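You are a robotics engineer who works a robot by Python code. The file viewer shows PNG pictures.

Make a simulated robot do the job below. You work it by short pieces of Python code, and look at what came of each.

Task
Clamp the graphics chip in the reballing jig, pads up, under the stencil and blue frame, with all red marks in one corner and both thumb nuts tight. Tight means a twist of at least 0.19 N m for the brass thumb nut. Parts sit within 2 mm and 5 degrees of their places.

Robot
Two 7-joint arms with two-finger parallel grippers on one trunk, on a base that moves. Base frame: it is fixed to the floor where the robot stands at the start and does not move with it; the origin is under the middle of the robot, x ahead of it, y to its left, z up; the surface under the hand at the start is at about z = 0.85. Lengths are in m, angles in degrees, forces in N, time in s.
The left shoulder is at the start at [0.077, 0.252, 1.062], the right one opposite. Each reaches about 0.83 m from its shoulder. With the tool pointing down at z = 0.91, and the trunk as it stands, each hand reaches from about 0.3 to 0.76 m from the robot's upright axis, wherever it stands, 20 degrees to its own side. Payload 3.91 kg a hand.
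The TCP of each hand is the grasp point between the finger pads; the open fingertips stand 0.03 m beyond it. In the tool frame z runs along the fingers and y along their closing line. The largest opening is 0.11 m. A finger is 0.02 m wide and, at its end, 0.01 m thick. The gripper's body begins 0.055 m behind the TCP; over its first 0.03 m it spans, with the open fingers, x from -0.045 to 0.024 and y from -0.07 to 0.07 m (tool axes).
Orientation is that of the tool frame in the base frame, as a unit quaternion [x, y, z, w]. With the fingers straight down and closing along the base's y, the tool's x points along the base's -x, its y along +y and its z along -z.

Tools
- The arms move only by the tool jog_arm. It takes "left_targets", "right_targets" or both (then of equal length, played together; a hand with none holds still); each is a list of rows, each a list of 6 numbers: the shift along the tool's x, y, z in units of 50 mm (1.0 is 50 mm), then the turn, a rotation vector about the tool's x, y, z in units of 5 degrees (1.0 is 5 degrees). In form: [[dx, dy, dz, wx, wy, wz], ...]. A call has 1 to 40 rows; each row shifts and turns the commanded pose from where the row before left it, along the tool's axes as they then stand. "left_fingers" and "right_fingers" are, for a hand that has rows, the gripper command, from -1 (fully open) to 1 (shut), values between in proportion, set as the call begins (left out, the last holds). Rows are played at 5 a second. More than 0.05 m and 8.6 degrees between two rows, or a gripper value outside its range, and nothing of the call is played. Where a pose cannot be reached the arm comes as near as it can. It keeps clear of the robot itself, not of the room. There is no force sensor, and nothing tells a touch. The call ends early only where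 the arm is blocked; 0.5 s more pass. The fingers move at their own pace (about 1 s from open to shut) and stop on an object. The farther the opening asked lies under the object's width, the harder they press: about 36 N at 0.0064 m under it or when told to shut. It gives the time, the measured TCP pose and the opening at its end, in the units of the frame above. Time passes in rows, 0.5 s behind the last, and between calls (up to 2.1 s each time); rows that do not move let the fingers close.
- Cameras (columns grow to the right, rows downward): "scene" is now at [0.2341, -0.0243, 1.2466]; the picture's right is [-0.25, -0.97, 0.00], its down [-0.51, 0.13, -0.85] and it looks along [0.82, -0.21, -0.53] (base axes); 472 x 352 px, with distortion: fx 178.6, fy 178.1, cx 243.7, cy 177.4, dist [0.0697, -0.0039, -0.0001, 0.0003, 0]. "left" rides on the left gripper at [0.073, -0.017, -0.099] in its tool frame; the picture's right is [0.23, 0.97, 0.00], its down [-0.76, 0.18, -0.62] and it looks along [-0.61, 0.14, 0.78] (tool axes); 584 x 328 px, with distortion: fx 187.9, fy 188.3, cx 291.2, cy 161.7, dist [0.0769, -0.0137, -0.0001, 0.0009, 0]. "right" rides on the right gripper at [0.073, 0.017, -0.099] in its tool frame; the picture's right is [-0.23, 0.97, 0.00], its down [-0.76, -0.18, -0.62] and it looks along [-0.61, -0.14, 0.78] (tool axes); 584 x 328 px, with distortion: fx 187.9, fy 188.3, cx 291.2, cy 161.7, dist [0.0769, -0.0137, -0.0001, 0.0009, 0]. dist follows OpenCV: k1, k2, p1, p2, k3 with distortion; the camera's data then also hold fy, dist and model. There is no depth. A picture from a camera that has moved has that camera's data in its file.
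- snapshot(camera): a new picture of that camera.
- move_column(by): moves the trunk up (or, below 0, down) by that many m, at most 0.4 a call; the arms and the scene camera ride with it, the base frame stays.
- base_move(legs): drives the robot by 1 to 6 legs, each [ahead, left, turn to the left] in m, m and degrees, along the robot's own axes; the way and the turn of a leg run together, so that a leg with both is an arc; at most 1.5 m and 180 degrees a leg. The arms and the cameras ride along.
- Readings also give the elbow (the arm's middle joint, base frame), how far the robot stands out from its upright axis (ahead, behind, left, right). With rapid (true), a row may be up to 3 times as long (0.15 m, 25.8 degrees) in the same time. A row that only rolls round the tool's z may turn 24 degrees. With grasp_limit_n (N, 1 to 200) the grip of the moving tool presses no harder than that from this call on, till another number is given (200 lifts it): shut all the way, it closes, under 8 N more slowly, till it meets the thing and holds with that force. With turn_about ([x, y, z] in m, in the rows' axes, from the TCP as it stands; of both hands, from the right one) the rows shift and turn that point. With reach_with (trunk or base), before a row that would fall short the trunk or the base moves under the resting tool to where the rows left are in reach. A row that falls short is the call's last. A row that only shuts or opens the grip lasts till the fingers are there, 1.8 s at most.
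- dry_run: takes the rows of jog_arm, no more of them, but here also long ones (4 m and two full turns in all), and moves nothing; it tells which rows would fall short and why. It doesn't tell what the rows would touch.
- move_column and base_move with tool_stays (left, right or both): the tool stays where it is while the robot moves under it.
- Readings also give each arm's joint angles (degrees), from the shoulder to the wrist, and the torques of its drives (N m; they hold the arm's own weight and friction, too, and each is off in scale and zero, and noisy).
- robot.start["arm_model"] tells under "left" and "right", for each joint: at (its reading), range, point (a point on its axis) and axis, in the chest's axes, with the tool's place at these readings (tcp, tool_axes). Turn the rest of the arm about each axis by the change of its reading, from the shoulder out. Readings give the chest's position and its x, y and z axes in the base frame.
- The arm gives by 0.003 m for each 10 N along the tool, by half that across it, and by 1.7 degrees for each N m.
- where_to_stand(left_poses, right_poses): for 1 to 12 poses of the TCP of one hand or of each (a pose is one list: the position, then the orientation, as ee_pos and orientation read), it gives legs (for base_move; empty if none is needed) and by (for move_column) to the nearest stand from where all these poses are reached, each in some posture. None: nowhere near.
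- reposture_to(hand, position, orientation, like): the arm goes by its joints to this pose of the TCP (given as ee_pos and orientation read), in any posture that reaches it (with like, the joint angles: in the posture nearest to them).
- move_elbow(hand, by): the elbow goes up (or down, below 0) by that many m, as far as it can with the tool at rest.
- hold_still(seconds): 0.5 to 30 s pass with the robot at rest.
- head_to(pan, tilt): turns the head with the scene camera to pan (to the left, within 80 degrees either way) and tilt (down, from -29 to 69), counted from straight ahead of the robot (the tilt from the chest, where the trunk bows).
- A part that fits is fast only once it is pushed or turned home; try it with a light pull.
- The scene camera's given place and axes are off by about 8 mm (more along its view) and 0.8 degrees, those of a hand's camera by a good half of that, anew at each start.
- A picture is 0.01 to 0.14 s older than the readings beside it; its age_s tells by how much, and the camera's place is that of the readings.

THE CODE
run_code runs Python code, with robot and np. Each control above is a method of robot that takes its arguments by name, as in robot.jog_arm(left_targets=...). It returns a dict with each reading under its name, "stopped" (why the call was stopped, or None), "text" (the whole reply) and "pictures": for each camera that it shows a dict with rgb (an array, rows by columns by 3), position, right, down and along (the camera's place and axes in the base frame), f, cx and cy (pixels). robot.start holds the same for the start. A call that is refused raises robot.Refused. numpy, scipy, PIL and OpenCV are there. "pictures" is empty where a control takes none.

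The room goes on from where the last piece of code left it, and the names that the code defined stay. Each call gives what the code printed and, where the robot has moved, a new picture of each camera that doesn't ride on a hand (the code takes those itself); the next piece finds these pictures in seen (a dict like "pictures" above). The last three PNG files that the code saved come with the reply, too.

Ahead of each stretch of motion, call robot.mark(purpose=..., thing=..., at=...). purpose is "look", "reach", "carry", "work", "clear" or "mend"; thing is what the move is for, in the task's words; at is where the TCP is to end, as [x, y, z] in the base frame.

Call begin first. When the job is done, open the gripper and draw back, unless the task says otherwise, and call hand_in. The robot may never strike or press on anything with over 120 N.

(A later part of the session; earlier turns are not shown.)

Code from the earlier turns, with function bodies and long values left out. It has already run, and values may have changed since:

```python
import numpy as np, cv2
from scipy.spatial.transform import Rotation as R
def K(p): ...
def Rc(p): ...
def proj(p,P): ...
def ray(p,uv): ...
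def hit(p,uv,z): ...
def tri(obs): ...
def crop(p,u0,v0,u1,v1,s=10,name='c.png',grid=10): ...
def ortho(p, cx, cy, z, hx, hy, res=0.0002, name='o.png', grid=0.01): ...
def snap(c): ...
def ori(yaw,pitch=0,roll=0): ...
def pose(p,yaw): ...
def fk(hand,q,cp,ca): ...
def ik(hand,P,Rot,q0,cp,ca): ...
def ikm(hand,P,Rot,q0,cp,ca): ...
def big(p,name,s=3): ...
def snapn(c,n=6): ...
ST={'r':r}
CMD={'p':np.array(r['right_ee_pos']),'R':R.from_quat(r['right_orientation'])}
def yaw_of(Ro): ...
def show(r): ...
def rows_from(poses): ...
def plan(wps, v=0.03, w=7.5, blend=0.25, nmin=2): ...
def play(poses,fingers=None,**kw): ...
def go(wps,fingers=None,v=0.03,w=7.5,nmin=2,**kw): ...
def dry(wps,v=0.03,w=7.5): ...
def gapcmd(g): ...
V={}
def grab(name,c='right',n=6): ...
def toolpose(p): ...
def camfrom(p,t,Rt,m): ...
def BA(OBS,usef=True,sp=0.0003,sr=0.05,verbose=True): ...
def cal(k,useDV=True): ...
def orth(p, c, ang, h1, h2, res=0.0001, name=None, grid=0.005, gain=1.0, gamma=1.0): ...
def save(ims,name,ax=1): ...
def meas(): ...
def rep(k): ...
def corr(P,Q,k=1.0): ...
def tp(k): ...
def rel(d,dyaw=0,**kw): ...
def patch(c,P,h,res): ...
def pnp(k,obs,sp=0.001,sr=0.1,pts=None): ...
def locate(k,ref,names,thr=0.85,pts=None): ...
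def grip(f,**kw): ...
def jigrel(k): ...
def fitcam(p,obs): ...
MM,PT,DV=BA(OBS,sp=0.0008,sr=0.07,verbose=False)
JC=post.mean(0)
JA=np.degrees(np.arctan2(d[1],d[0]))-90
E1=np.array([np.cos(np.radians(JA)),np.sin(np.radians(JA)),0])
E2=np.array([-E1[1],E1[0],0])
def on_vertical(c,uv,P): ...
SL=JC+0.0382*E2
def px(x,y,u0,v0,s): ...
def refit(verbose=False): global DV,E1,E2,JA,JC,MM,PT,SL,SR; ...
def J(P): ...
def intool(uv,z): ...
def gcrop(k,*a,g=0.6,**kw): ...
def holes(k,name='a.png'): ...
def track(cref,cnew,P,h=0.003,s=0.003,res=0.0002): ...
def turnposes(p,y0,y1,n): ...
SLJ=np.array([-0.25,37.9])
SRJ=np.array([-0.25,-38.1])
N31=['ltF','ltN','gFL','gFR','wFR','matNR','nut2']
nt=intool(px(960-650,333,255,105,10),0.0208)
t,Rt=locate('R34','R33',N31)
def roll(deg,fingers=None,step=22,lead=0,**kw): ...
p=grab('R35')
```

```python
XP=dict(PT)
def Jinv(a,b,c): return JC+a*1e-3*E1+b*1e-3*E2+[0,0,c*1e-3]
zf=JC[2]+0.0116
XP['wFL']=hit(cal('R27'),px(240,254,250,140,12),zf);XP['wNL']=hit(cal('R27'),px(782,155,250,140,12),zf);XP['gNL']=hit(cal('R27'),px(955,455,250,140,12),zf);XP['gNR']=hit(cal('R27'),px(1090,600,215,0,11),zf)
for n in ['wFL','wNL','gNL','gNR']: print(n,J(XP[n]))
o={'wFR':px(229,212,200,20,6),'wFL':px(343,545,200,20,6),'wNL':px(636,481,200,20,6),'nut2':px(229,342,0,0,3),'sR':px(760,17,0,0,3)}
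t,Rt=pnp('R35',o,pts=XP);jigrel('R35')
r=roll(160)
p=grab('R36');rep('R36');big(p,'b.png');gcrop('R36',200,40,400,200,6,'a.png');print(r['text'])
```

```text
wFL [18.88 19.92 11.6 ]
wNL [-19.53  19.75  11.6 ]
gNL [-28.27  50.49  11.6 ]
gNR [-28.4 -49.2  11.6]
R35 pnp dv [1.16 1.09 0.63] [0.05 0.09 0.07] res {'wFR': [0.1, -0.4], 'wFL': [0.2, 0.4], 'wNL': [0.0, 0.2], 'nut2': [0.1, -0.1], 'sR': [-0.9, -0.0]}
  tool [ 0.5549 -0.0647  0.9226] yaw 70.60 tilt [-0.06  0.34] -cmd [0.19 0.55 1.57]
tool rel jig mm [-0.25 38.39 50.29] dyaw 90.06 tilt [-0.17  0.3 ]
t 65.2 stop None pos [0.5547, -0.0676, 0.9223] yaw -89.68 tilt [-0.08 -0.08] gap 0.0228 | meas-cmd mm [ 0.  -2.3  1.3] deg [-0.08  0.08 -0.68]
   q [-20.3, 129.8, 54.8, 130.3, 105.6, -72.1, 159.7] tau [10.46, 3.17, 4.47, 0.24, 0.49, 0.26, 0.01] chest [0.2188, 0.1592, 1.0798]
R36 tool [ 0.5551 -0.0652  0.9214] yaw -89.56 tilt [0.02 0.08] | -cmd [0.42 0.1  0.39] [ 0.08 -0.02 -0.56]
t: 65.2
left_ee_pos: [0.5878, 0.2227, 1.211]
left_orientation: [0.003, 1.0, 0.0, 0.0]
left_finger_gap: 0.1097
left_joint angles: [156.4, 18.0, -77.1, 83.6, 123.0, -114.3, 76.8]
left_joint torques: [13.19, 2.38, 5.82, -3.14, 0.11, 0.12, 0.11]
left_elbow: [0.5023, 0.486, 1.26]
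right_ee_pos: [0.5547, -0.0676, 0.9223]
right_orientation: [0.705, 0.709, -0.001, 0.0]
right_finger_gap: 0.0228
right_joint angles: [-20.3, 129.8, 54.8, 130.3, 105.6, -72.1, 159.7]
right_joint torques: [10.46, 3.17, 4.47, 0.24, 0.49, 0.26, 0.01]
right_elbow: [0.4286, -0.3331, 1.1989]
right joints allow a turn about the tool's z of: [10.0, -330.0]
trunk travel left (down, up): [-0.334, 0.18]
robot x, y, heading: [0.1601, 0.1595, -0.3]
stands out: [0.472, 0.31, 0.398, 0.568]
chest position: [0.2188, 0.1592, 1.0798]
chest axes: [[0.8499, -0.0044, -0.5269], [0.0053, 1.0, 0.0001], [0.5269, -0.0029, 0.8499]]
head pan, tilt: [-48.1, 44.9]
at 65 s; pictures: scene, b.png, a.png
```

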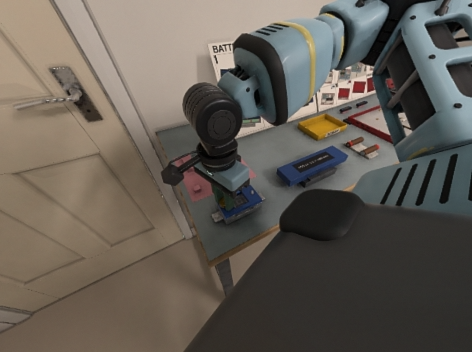

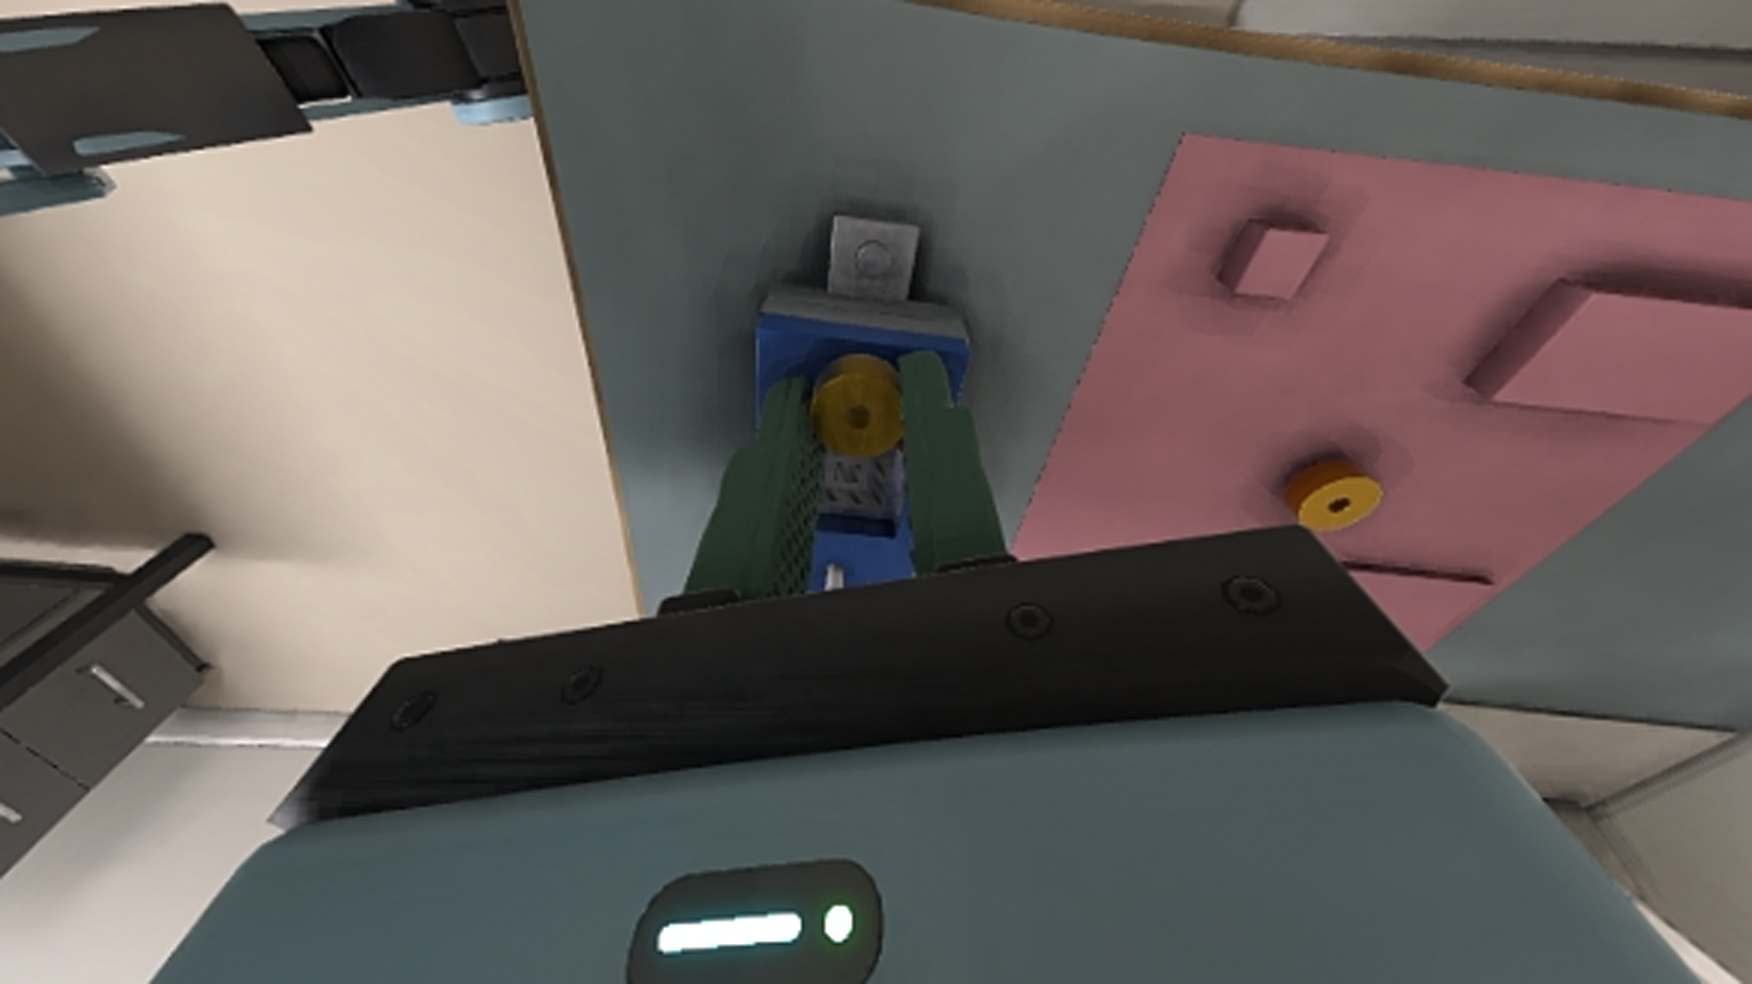

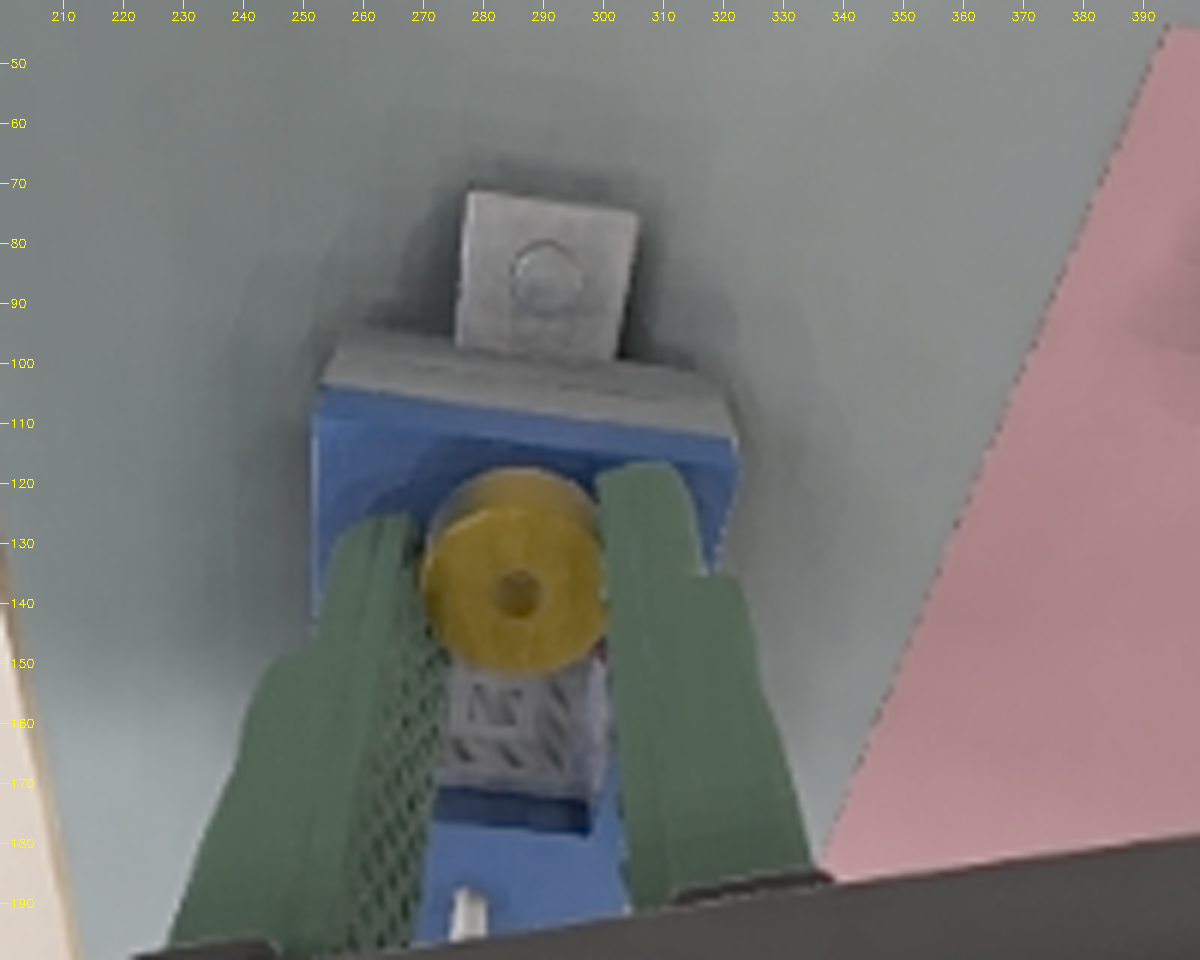

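```python
o={'ltN':px(467,190,200,40,6),'ltF':px(640,211,200,40,6),'wFR':px(590,837,200,40,6),'gFL':px(742,462,200,40,6),'gNL':px(309,414,200,40,6),'nut2':px(1339,505,0,0,3),'matNL':px(1183,131,0,0,3)}
t,Rt=pnp('R36',o,pts=XP);jigrel('R36')
save([gcrop(k,260,108,312,160,10,None) for k in ['R34','R35','R36']],'a.png')
```

```text
R36 pnp dv [-0.21 -0.64 -0.71] [ 0.02 -0.03  0.17] res {'ltN': [-0.2, 0.2], 'ltF': [-0.2, -0.4], 'wFR': [-0.1, -0.3], 'gFL': [-0.1, 0.7], 'gNL': [0.3, -0.1], 'nut2': [0.5, -0.5], 'matNL': [0.1, 0.5]}
  tool [ 0.5549 -0.0658  0.9207] yaw -89.40 tilt [0.05 0.1 ] -cmd [ 0.21 -0.54 -0.32]
tool rel jig mm [ 0.13 37.37 48.4 ] dyaw -69.94 tilt [0.01 0.11]
at 65 s; pictures: a.png
```

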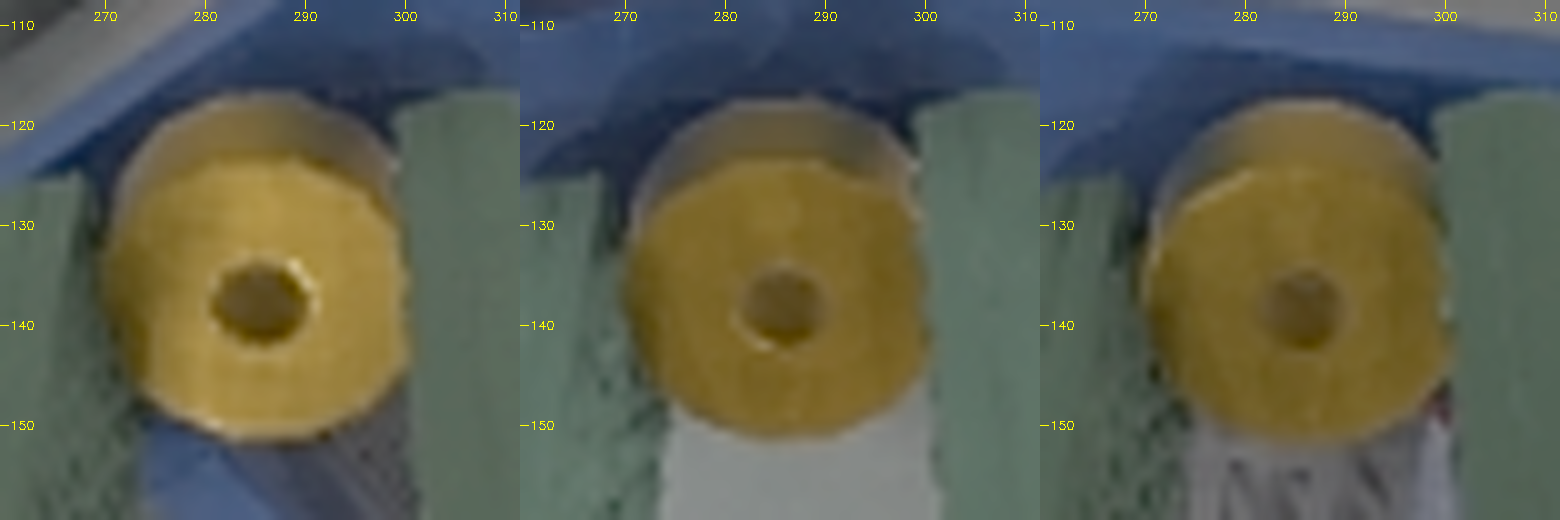

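```python
r=roll(-317,fingers=gapcmd(0.034),step=23.5,lead=1)
p=grab('R37');t,Rt=locate('R37','R34',N31);jigrel('R37')
save([gcrop(k,255,105,320,165,10,None) for k in ['R34','R37']],'a.png')
```

```text
t 69.0 stop None pos [0.554, -0.0662, 0.9213] yaw -131.95 tilt [-0.16 -0.2 ] gap 0.0338 | meas-cmd mm [-0.7 -0.9  0.3] deg [-0.2   0.16  0.05]
   q [-35.3, 125.2, 73.2, 130.4, 101.2, -83.4, -155.4] tau [11.93, 2.05, 5.47, -0.17, -0.2, -0.11, 0.02] chest [0.2187, 0.1594, 1.0789]
R37 pnp dv [ 0.71  0.46 -0.03] [ 0.   -0.02 -0.34] res {'ltF': [0.2, -0.1], 'ltN': [-0.1, -0.1], 'gFL': [0.1, 0.1], 'gFR': [-0.1, 0.1], 'matNR': [-0.0, 0.0]}
  tool [ 0.5546 -0.0653  0.9212] yaw -132.13 tilt [-0.14 -0.17] -cmd [-0.06 -0.05  0.17]
tool rel jig mm [-0.29 37.74 48.89] dyaw -112.67 tilt [-0.08 -0.21]
at 69 s; pictures: scene, a.png
```

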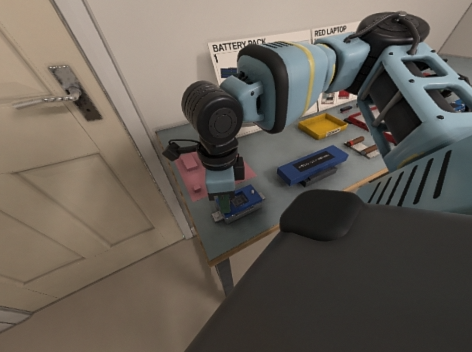

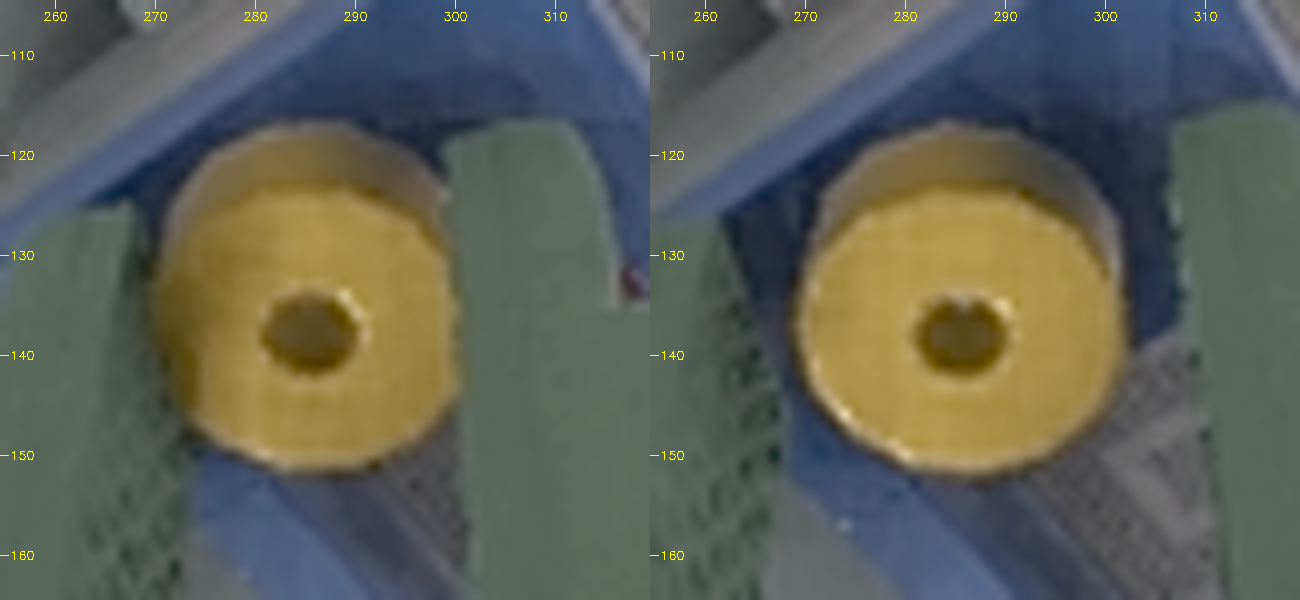

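```python
def nutz(k,uv,S):
    z,e=on_vertical(cal(k),uv,S); return round((z-JC[2])*1e3,2),e
SLp=Jinv(*SLJ,0);SRp=Jinv(*SRJ,0)
print(nutz('R34',px(310,333,255,105,10),SLp),nutz('R37',px(962-650,336,255,105,10),SLp))
print(nutz('R35',px(782-520,299,260,108,10),SLp),nutz('R36',px(1303-1040,303,260,108,10),SLp))
```

```text
(np.float64(28.75), array([0.5, 0. ])) (np.float64(27.86), array([0.2, 0. ]))
(np.float64(28.81), array([0.1, 0. ])) (np.float64(27.41), array([-0.2, -0. ]))
at 69 s; pictures: none, as the robot has not moved
```

```python
def stroke(deg,dz,fingers=1,step=23.5,**kw):
    # close, then turn clockwise while following the thread down
    n=max(2,int(np.ceil(abs(deg)/step))+1); sp=np.ones(n)
    if n>2: sp[0]=sp[-1]=0.5
    first=min(8.0,deg/2); a=sp[1:]; a=np.ones(int(np.ceil((deg-first)/step))+ (1 if deg>60 else 0)); 
    if len(a)>2: a[-1]=0.5
    a=a/a.sum()*(deg-first)
    rows=([[0.]*6] if fingers is not None else [])+[[0.,0.,dz/0.05,0.,0.,first/5]]+[[0.,0.,0.,0.,0.,float(x/5)] for x in a]
    if fingers is not None: kw['right_fingers']=float(fingers)
    r=robot.jog_arm(right_targets=rows,**kw)
    CMD['p']=CMD['p']+CMD['R'].apply([0,0,dz]); CMD['R']=CMD['R']*R.from_euler('z',deg,degrees=True); ST['r']=r; show(r)
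    if r['stopped'] or 'short' in r['text']: print(r['text'])
    return r
r=stroke(317,0.001,grasp_limit_n=12)
p=grab('R38');t,Rt=locate('R38','R36',['ltN','ltF','wFR','gFL','gNL','nut2','matNL'],pts=XP);jigrel('R38')
save([gcrop(k,255,105,320,165,10,None) for k in ['R36','R38']],'a.png')
```

```text
t 73.7 stop None pos [0.5549, -0.0668, 0.921] yaw -89.43 tilt [0.08 0.08] gap 0.0229 | meas-cmd mm [ 0.2 -1.5  1. ] deg [ 0.08 -0.08 -0.43]
   q [-17.2, 130.9, 51.7, 130.4, 106.8, -70.0, 158.7] tau [11.31, 2.93, 4.63, -0.93, 0.22, -0.26, 0.0] chest [0.2187, 0.1593, 1.0786]
R38 pnp dv [-0.24  0.03 -0.08] [ 0.02 -0.01  0.16] res {'ltN': [-0.0, 0.1], 'ltF': [-0.1, 0.2], 'wFR': [-0.0, -0.2], 'gFL': [-0.0, 0.2], 'gNL': [0.1, -0.1], 'nut2': [0.1, -0.0], 'matNL': [-0.0, -0.4]}
  tool [ 0.555  -0.066   0.9197] yaw -89.12 tilt [0.06 0.09] -cmd [ 0.3  -0.66 -0.29]
tool rel jig mm [ 0.26 37.28 47.43] dyaw -69.67 tilt [0.03 0.11]
at 74 s; pictures: scene, a.png
```

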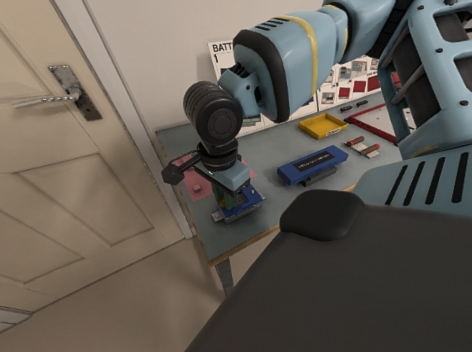

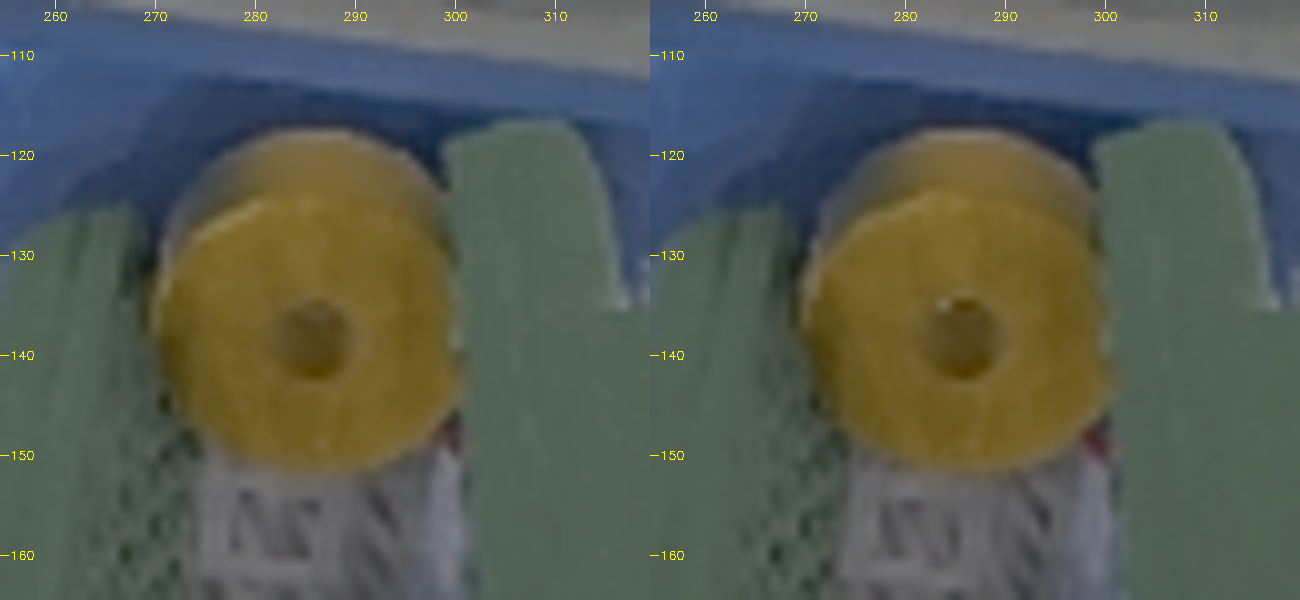

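```python
N36=['ltN','ltF','wFR','gFL','gNL','nut2','matNL']
r=roll(-317,fingers=gapcmd(0.034),step=23.5,lead=1)
p=grab('R39');t,Rt=locate('R39','R37',N31);jigrel('R39')
r=stroke(317,0.0009,grasp_limit_n=12)
p=grab('R40');t,Rt=locate('R40','R38',N36,pts=XP);jigrel('R40')
save([gcrop(k,255,105,320,165,8,None) for k in ['R37','R39','R40']],'a.png')
```

```text
t 77.5 stop None pos [0.5543, -0.0661, 0.9213] yaw -131.99 tilt [-0.12 -0.3 ] gap 0.0339 | meas-cmd mm [-0.4 -0.8  1.3] deg [-0.3   0.12  0.01]
   q [-34.9, 125.4, 72.6, 130.4, 101.2, -83.2, -155.2] tau [11.13, 2.11, 5.24, -0.58, -0.02, -0.07, 0.01] chest [0.2186, 0.1594, 1.0785]
R39 pnp dv [-0.35  1.71  0.38] [-0.03  0.02  0.01] res {'ltF': [0.1, 0.2], 'ltN': [0.1, -0.1], 'gFL': [-1.7, -3.4], 'gFR': [0.3, 0.1], 'wFR': [-0.1, 0.5], 'matNR': [-0.1, -0.1]}
  tool [ 0.5546 -0.0652  0.9202] yaw -132.00 tilt [-0.04 -0.41] -cmd [-0.05  0.09  0.19]
tool rel jig mm [-0.33 37.87 47.91] dyaw -112.55 tilt [ 0.1 -0.4]
t 82.2 stop None pos [0.5537, -0.0667, 0.9185] yaw -89.60 tilt [0.16 0.  ] gap 0.0227 | meas-cmd mm [-1.  -1.4 -0.6] deg [ 0.   -0.16 -0.6 ]
   q [-18.4, 130.6, 52.5, 130.6, 105.9, -70.5, 159.4] tau [11.23, 3.05, 4.98, -0.21, 0.41, 0.21, -0.02] chest [0.2189, 0.1587, 1.0796]
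R40 pnp dv [ 1.47 -0.69 -0.62] [-0.02 -0.01  0.04] res {'ltN': [0.1, 0.2], 'ltF': [0.1, -0.1], 'wFR': [-0.0, -0.1], 'gFL': [0.1, -0.2], 'gNL': [-0.3, 0.1], 'nut2': [0.1, -0.1], 'matNL': [-0.1, 0.1]}
  tool [ 0.5549 -0.0659  0.9187] yaw -89.52 tilt [0.07 0.03] -cmd [ 0.27 -0.64 -0.41]
tool rel jig mm [ 0.22 37.3  46.41] dyaw -70.06 tilt [0.06 0.05]
at 82 s; pictures: scene, a.png
```

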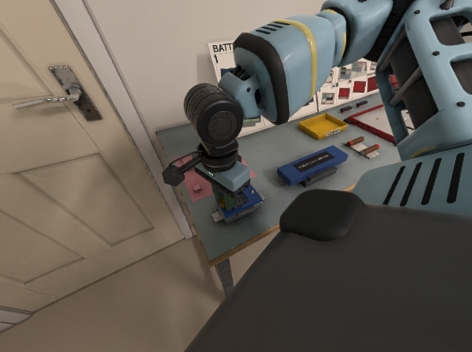

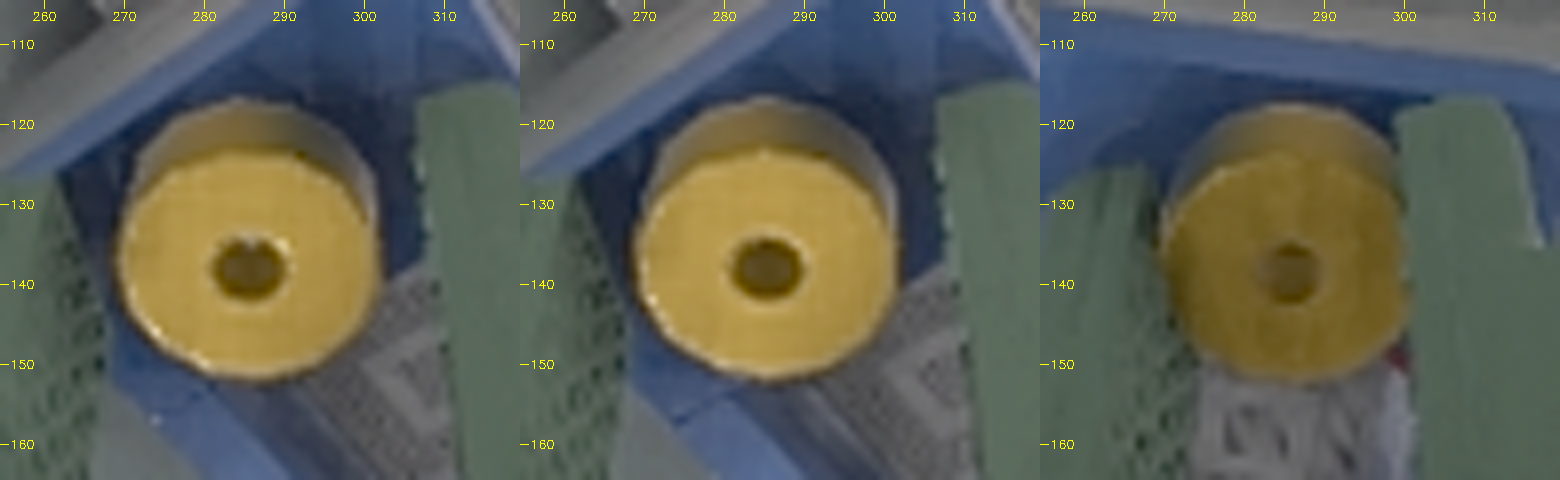

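```python
r=roll(-317,fingers=gapcmd(0.034),step=23.5,lead=1)
p=grab('R41');t,Rt=locate('R41','R37',['ltF','ltN','gFR','wFR','matNR']);jigrel('R41')
r=stroke(157,0.0005,grasp_limit_n=12)
p=grab('R42');t,Rt=locate('R42','R35',['wFR','wFL','wNL','nut2'],pts=XP);jigrel('R42')
save([gcrop(k,255,105,320,165,8,None) for k in ['R39','R41','R42']],'a.png')
```

```text
t 86.0 stop None pos [0.554, -0.0662, 0.9183] yaw -132.20 tilt [0. 0.] gap 0.0336 | meas-cmd mm [-0.7 -0.9 -0.8] deg [-0.  -0.  -0.2]
   q [-35.0, 125.3, 72.0, 130.4, 100.7, -82.4, -155.1] tau [11.95, 1.38, 5.3, -0.14, -0.21, 0.03, -0.02] chest [0.2189, 0.1589, 1.0796]
R41 pnp dv [-0.57 -0.09  0.32] [ 0.02  0.01 -0.73] res {'ltF': [-0.1, -0.1], 'ltN': [0.1, -0.1], 'gFR': [-0.1, -0.0], 'wFR': [0.9, 1.6], 'matNR': [-0.4, 0.1]}
  tool [ 0.5554 -0.0651  0.9192] yaw -132.97 tilt [0.04 0.03] -cmd [0.69 0.2  0.05]
tool rel jig mm [ 0.34 38.23 46.87] dyaw -113.51 tilt [0.03 0.04]
t 89.2 stop None pos [0.5548, -0.0664, 0.9183] yaw 70.46 tilt [0.19 0.13] gap 0.0229 | meas-cmd mm [ 0.1 -1.1 -0.3] deg [ 0.13 -0.19 -0.54]
   q [-28.2, 126.8, 64.4, 130.6, 102.7, -77.9, 1.3] tau [11.49, 1.83, 5.06, -0.06, -0.07, -0.71, -0.01] chest [0.2201, 0.1594, 1.0773]
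R42 pnp dv [-0.26  0.92 -0.28] [ 0.03 -0.    0.31] res {'wFR': [0.0, -0.2], 'wFL': [-0.1, -0.3], 'wNL': [0.0, 0.3], 'nut2': [0.1, 0.3]}
  tool [ 0.5549 -0.065   0.918 ] yaw 70.90 tilt [0.16 0.18] -cmd [ 0.23  0.27 -0.6 ]
tool rel jig mm [-0.12 38.14 45.71] dyaw 90.35 tilt [0.09 0.22]
at 89 s; pictures: scene, a.png
```

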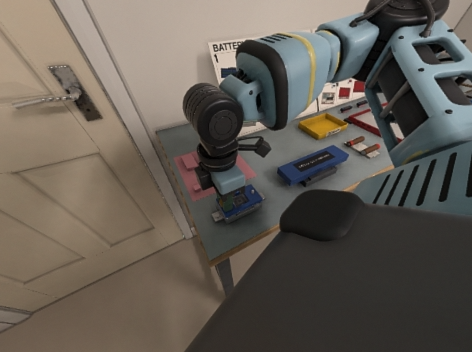

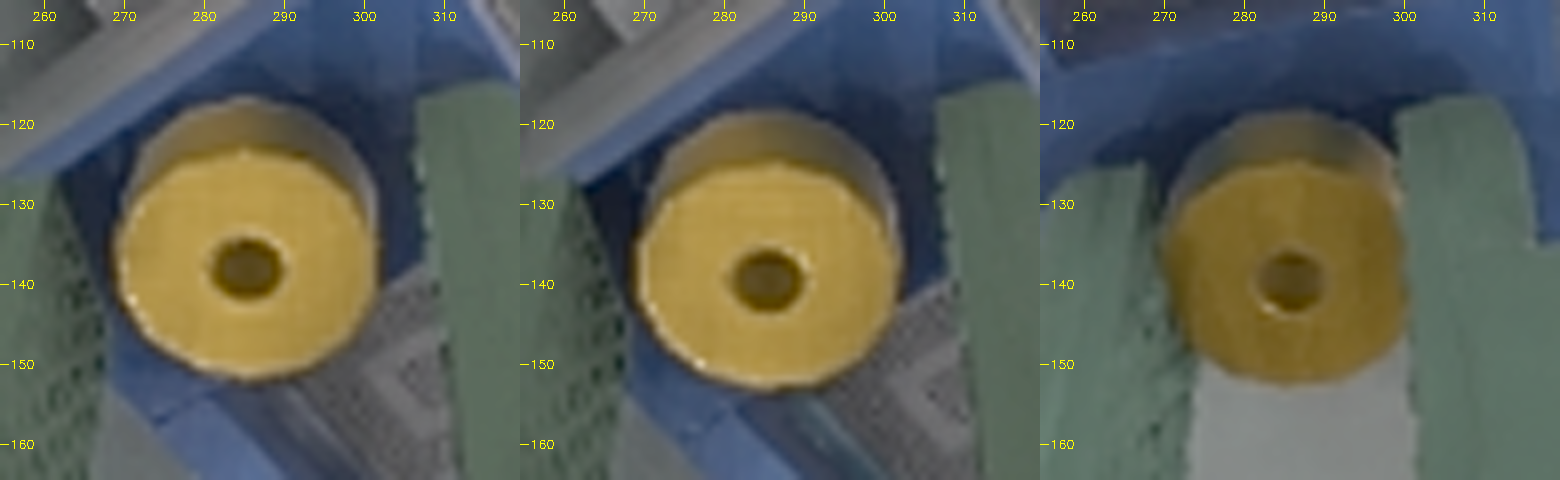

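```python
r=stroke(160,0.0002,fingers=None)
p=grab('R43');t,Rt=locate('R43','R38',['ltN','ltF','nut2','matNL'],pts=XP);jigrel('R43')
save([gcrop(k,245,65,330,190,7,None) for k in ['R36','R43']],'a.png')
```

```text
t 91.4 stop None pos [0.5541, -0.0663, 0.9184] yaw -89.19 tilt [0.08 0.08] gap 0.0229 | meas-cmd mm [-0.6 -1.  -0. ] deg [ 0.08 -0.08 -0.19]
   q [-19.0, 130.6, 52.8, 130.4, 105.8, -70.5, 159.1] tau [12.43, 2.79, 5.71, -1.12, -0.35, -0.16, -0.07] chest [0.2177, 0.1586, 1.0783]
R43 pnp dv [-0.18 -0.25 -1.26] [-0.01  0.   -0.18] res {'ltN': [0.0, -0.1], 'ltF': [0.0, -0.1], 'nut2': [-0.1, 0.0], 'matNL': [-0.0, 0.1]}
  tool [ 0.5549 -0.0654  0.9174] yaw -89.48 tilt [0.01 0.2 ] -cmd [ 0.26 -0.11 -1.03]
tool rel jig mm [4.000e-02 3.779e+01 4.509e+01] dyaw -70.02 tilt [-0.05  0.19]
at 91 s; pictures: scene, a.png
```

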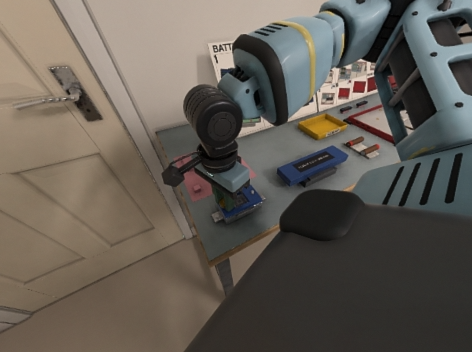

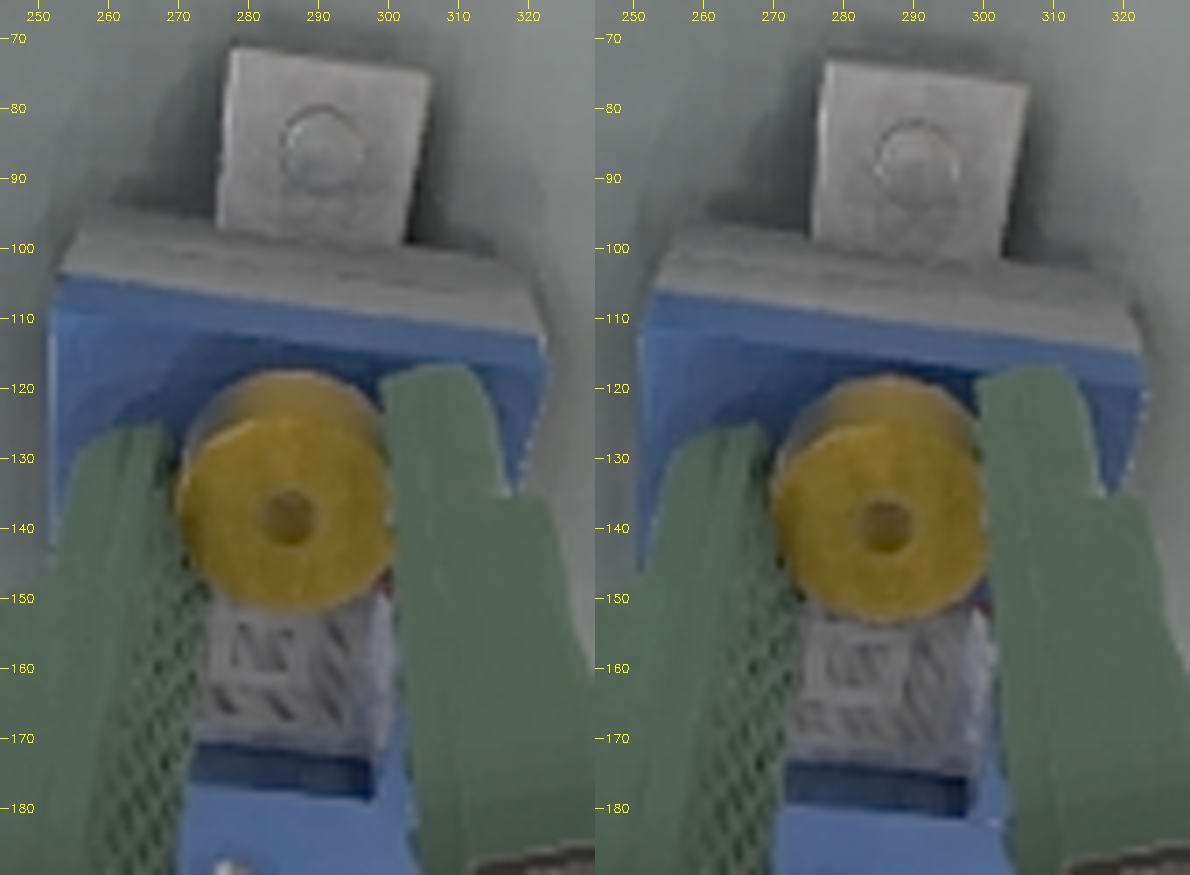

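```python
r=roll(-317,fingers=gapcmd(0.034),step=23.5,lead=1)
p=grab('R44');t,Rt=locate('R44','R37',['ltF','ltN','matNR']);jigrel('R44')
r=stroke(157,0.0,grasp_limit_n=12)
p=grab('R45');t,Rt=locate('R45','R42',['wFR','wFL','wNL','nut2'],pts=XP);jigrel('R45')
save([gcrop(k,255,105,320,165,8,None) for k in ['R44','R42','R45']],'a.png')
```

```text
t 95.3 stop None pos [0.5543, -0.0666, 0.9183] yaw -132.20 tilt [ 0.05 -0.1 ] gap 0.0339 | meas-cmd mm [-0.4 -1.3 -0.1] deg [-0.1  -0.05 -0.2 ]
   q [-34.4, 125.4, 71.9, 130.4, 101.1, -82.6, -155.0] tau [11.16, 1.47, 5.32, -0.26, -0.16, 0.01, 0.01] chest [0.2202, 0.1584, 1.0756]
R44 pnp dv [ 0.08  1.28 -0.5 ] [ 0.01  0.   -0.04] res {'ltF': [0.0, -0.1], 'ltN': [-0.0, 0.0], 'matNR': [-0.1, 0.0]}
  tool [ 0.5554 -0.0651  0.9178] yaw -132.30 tilt [-0.06 -0.12] -cmd [ 0.74  0.15 -0.65]
tool rel jig mm [ 0.4  38.19 45.47] dyaw -112.85 tilt [-0.01 -0.13]
t 98.8 stop None pos [0.5543, -0.0665, 0.9176] yaw 70.78 tilt [0.37 0.27] gap 0.0228 | meas-cmd mm [-0.4 -1.2 -0.8] deg [ 0.27 -0.37 -0.22]
   q [-29.4, 126.6, 64.8, 130.7, 101.7, -77.9, 1.4] tau [11.34, 1.34, 4.75, 0.62, 0.65, -1.12, 0.05] chest [0.2184, 0.1601, 1.0803]
R45 pnp dv [ 0.22  0.99 -0.25] [ 0.01  0.04 -0.11] res {'wFR': [0.0, 0.1], 'wFL': [-0.1, 0.0], 'wNL': [0.1, -0.0], 'nut2': [-0.0, -0.2]}
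  tool [ 0.5547 -0.0652  0.9176] yaw 70.63 tilt [0.19 0.27] -cmd [ 0.06  0.13 -0.8 ]
tool rel jig mm [-0.23 37.95 45.32] dyaw 90.09 tilt [0.09 0.32]
at 99 s; pictures: scene, a.png
```

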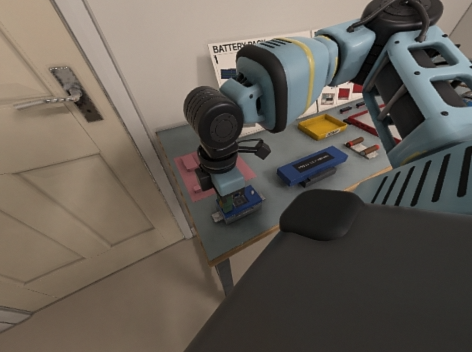

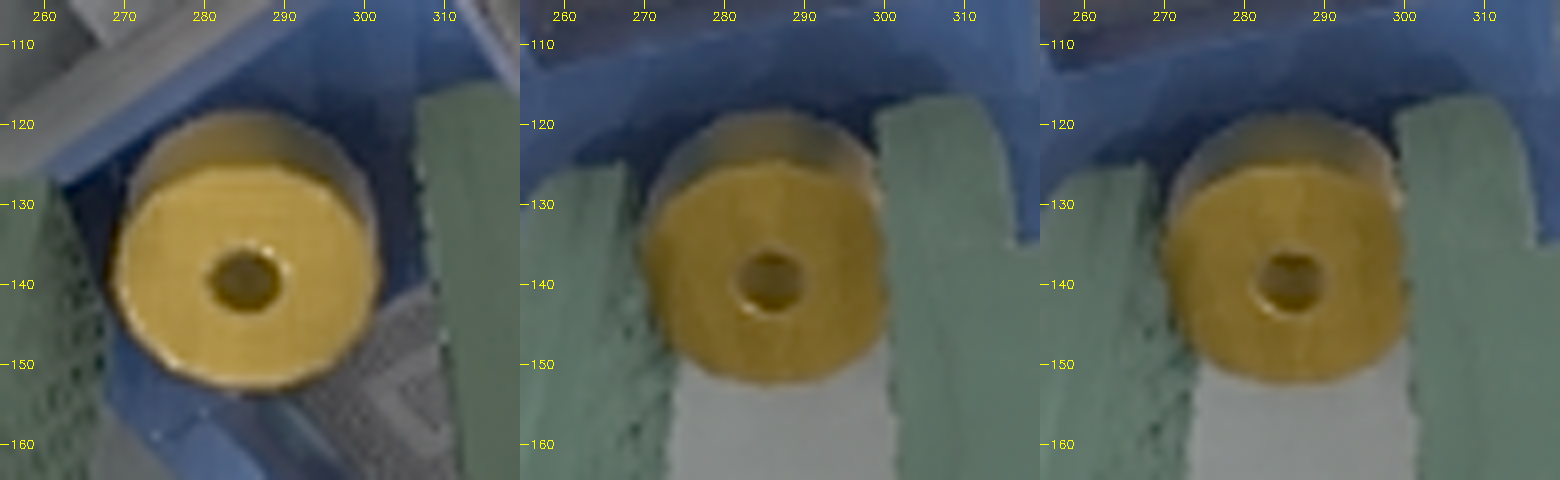

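```python
def nutfit(k,z0,S,show=None):
    # fit the far half of the top rim (gold against background) and the hole, height free
    c=cal(k); im=V[k]['rgb'].astype(float); P=np.array([S[0],S[1],JC[2]+z0*1e-3])
    g=im.mean(2); uv0=proj(c,P)
    # hole centre by darkness centroid
    u0,v0=np.round(uv0).astype(int)
    for it in range(3):
        yy,xx=np.mgrid[v0-7:v0+8,u0-7:u0+8]; w=g[v0-7:v0+8,u0-7:u0+8]; rr=np.hypot(xx-uv0[0],(yy-uv0[1])*1.15)
        top=np.median(w[(rr>5.5)&(rr<7)]); lo=np.percentile(w[rr<3],60)
        m=np.clip((top-w)/(top-lo),0,1); m=np.clip((m-0.25)/0.5,0,1)*(rr<6)
        uv0=np.array([(m*xx).sum(),(m*yy).sum()])/m.sum(); u0,v0=np.round(uv0).astype(int)
    return np.round(uv0,2),nutz(k,uv0,S)
for k in ['R34','R35','R36','R37','R38','R39','R40','R41','R42','R43','R44','R45']:
    z0=(tp(k)[0][2]-JC[2])*1e3
    print(k,round(z0,2),nutfit(k,z0-21,SLp))
save([orth(cal(k),[SLp[0],SLp[1],JC[2]+0.025],JA,0.02,0.02,0.00008,gamma=0.6,grid=0) for k in ['R43','R44','R45']],'a.png')
```

```text
R34 50.91 (array([285.47, 138.09]), (np.float64(29.17), array([0.6, 0. ])))
R35 50.29 (array([285.99, 138.52]), (np.float64(30.37), array([-0.2, -0. ])))
R36 48.4 (array([285.69, 138.85]), (np.float64(28.89), array([-0.1, -0. ])))
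R37 48.89 (array([285.62, 138.33]), (np.float64(28.19), array([0.3, 0. ])))
R38 47.43 (array([285.59, 138.65]), (np.float64(27.82), array([-0.2, -0. ])))
R39 47.91 (array([285.38, 138.21]), (np.float64(26.94), array([0.6, 0. ])))
R40 46.41 (array([285.71, 138.82]), (np.float64(27.02), array([-0.3, -0. ])))
R41 46.87 (array([285.45, 139.66]), (np.float64(26.66), array([0.2, 0. ])))
R42 45.71 (array([285.96, 139.74]), (np.float64(27.15), array([0.1, 0. ])))
R43 45.09 (array([285.91, 139.96]), (np.float64(26.38), array([-0.3, -0. ])))
R44 45.47 (array([285.19, 139.77]), (np.float64(25.51), array([0.3, 0. ])))
R45 45.32 (array([286.04, 139.85]), (np.float64(26.61), array([-0., -0.])))
at 99 s; pictures: a.png
```

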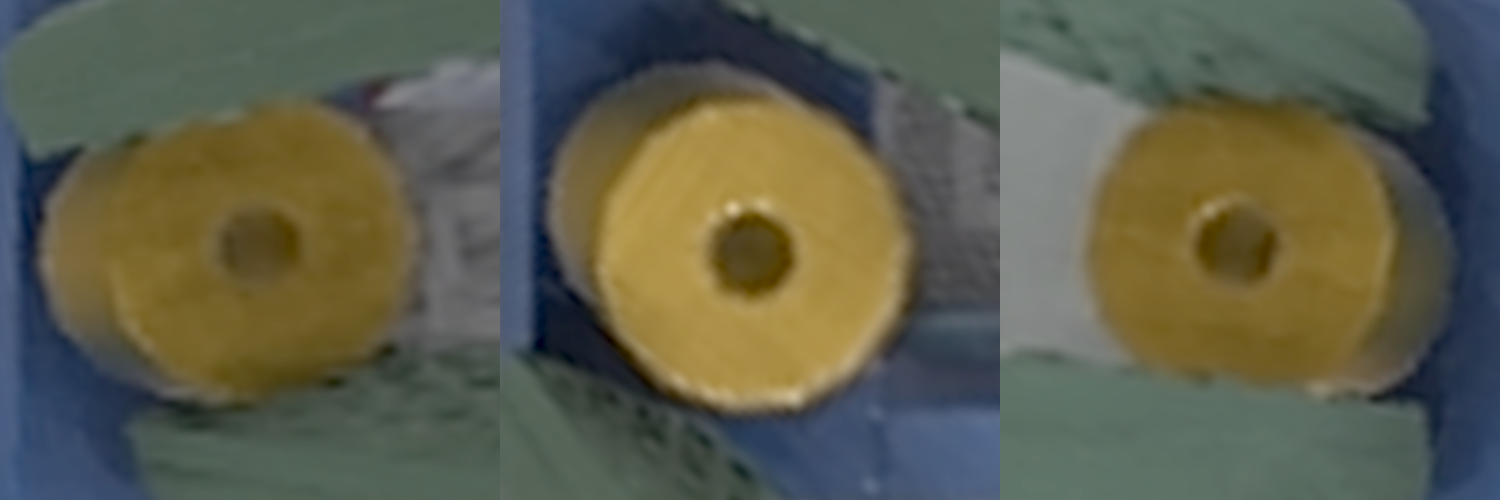

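```python
r=roll(80)
p=grab('R46');rep('R46')
gcrop('R46',200,40,400,200,6,'a.png');
```

```text
t 100.7 stop None pos [0.554, -0.0667, 0.9175] yaw -9.40 tilt [-0.01 -0.11] gap 0.0229 | meas-cmd mm [-0.7 -1.4 -0.9] deg [-0.11  0.01 -0.4 ]
   q [-23.2, 128.6, 58.5, 130.5, 104.3, -74.5, 80.4] tau [12.18, 2.3, 5.81, -1.24, -0.19, -0.25, 0.01] chest [0.2185, 0.1592, 1.0767]
R46 tool [ 0.554  -0.066   0.9168] yaw -9.25 tilt [-0.08  0.01] | -cmd [-0.69 -0.71 -1.6 ] [ 0.01  0.08 -0.25]
at 101 s; pictures: scene, a.png
```

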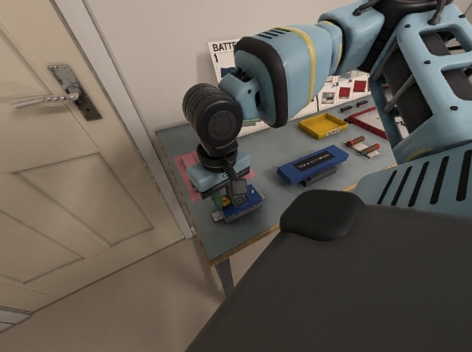

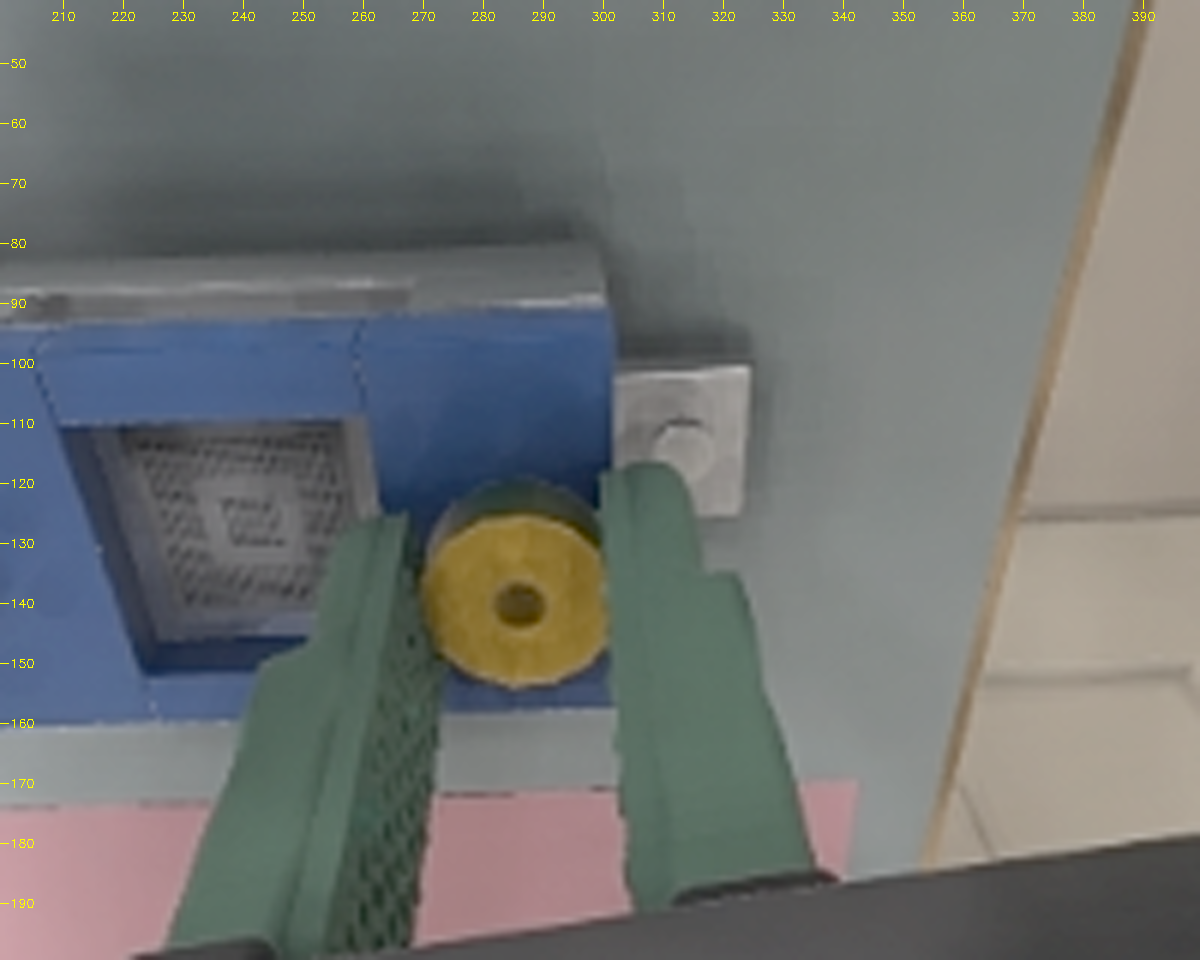

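```python
r=roll(80)
p=grab('R47');t,Rt=locate('R47','R43',['ltN','ltF','nut2','matNL'],pts=XP);jigrel('R47')
print(nutfit('R47',24,SLp))
save([gcrop(k,245,65,330,190,7,None) for k in ['R43','R47']],'a.png')
```

```text
t 102.6 stop None pos [0.5548, -0.067, 0.9187] yaw -89.43 tilt [-0.16 -0.  ] gap 0.0245 | meas-cmd mm [ 0.1 -1.7  0.3] deg [-0.    0.16 -0.43]
   q [-18.3, 130.6, 52.9, 130.3, 106.5, -70.8, 159.0] tau [11.15, 2.41, 5.18, -1.23, -0.29, -0.07, -0.02] chest [0.2184, 0.1592, 1.0765]
R47 pnp dv [-0.07  1.33  0.2 ] [ 0.03 -0.   -0.16] res {'ltN': [-0.2, -0.1], 'ltF': [0.0, -0.1], 'nut2': [-0.1, -0.0], 'matNL': [0.2, 0.1]}
  tool [ 0.5551 -0.0656  0.9184] yaw -89.66 tilt [-0.11  0.16] -cmd [ 0.4  -0.31 -0.03]
tool rel jig mm [ 0.23 37.65 46.09] dyaw -70.20 tilt [-0.15  0.11]
(array([285.76, 138.73]), (np.float64(25.98), array([-0.3, -0. ])))
at 103 s; pictures: scene, a.png
```

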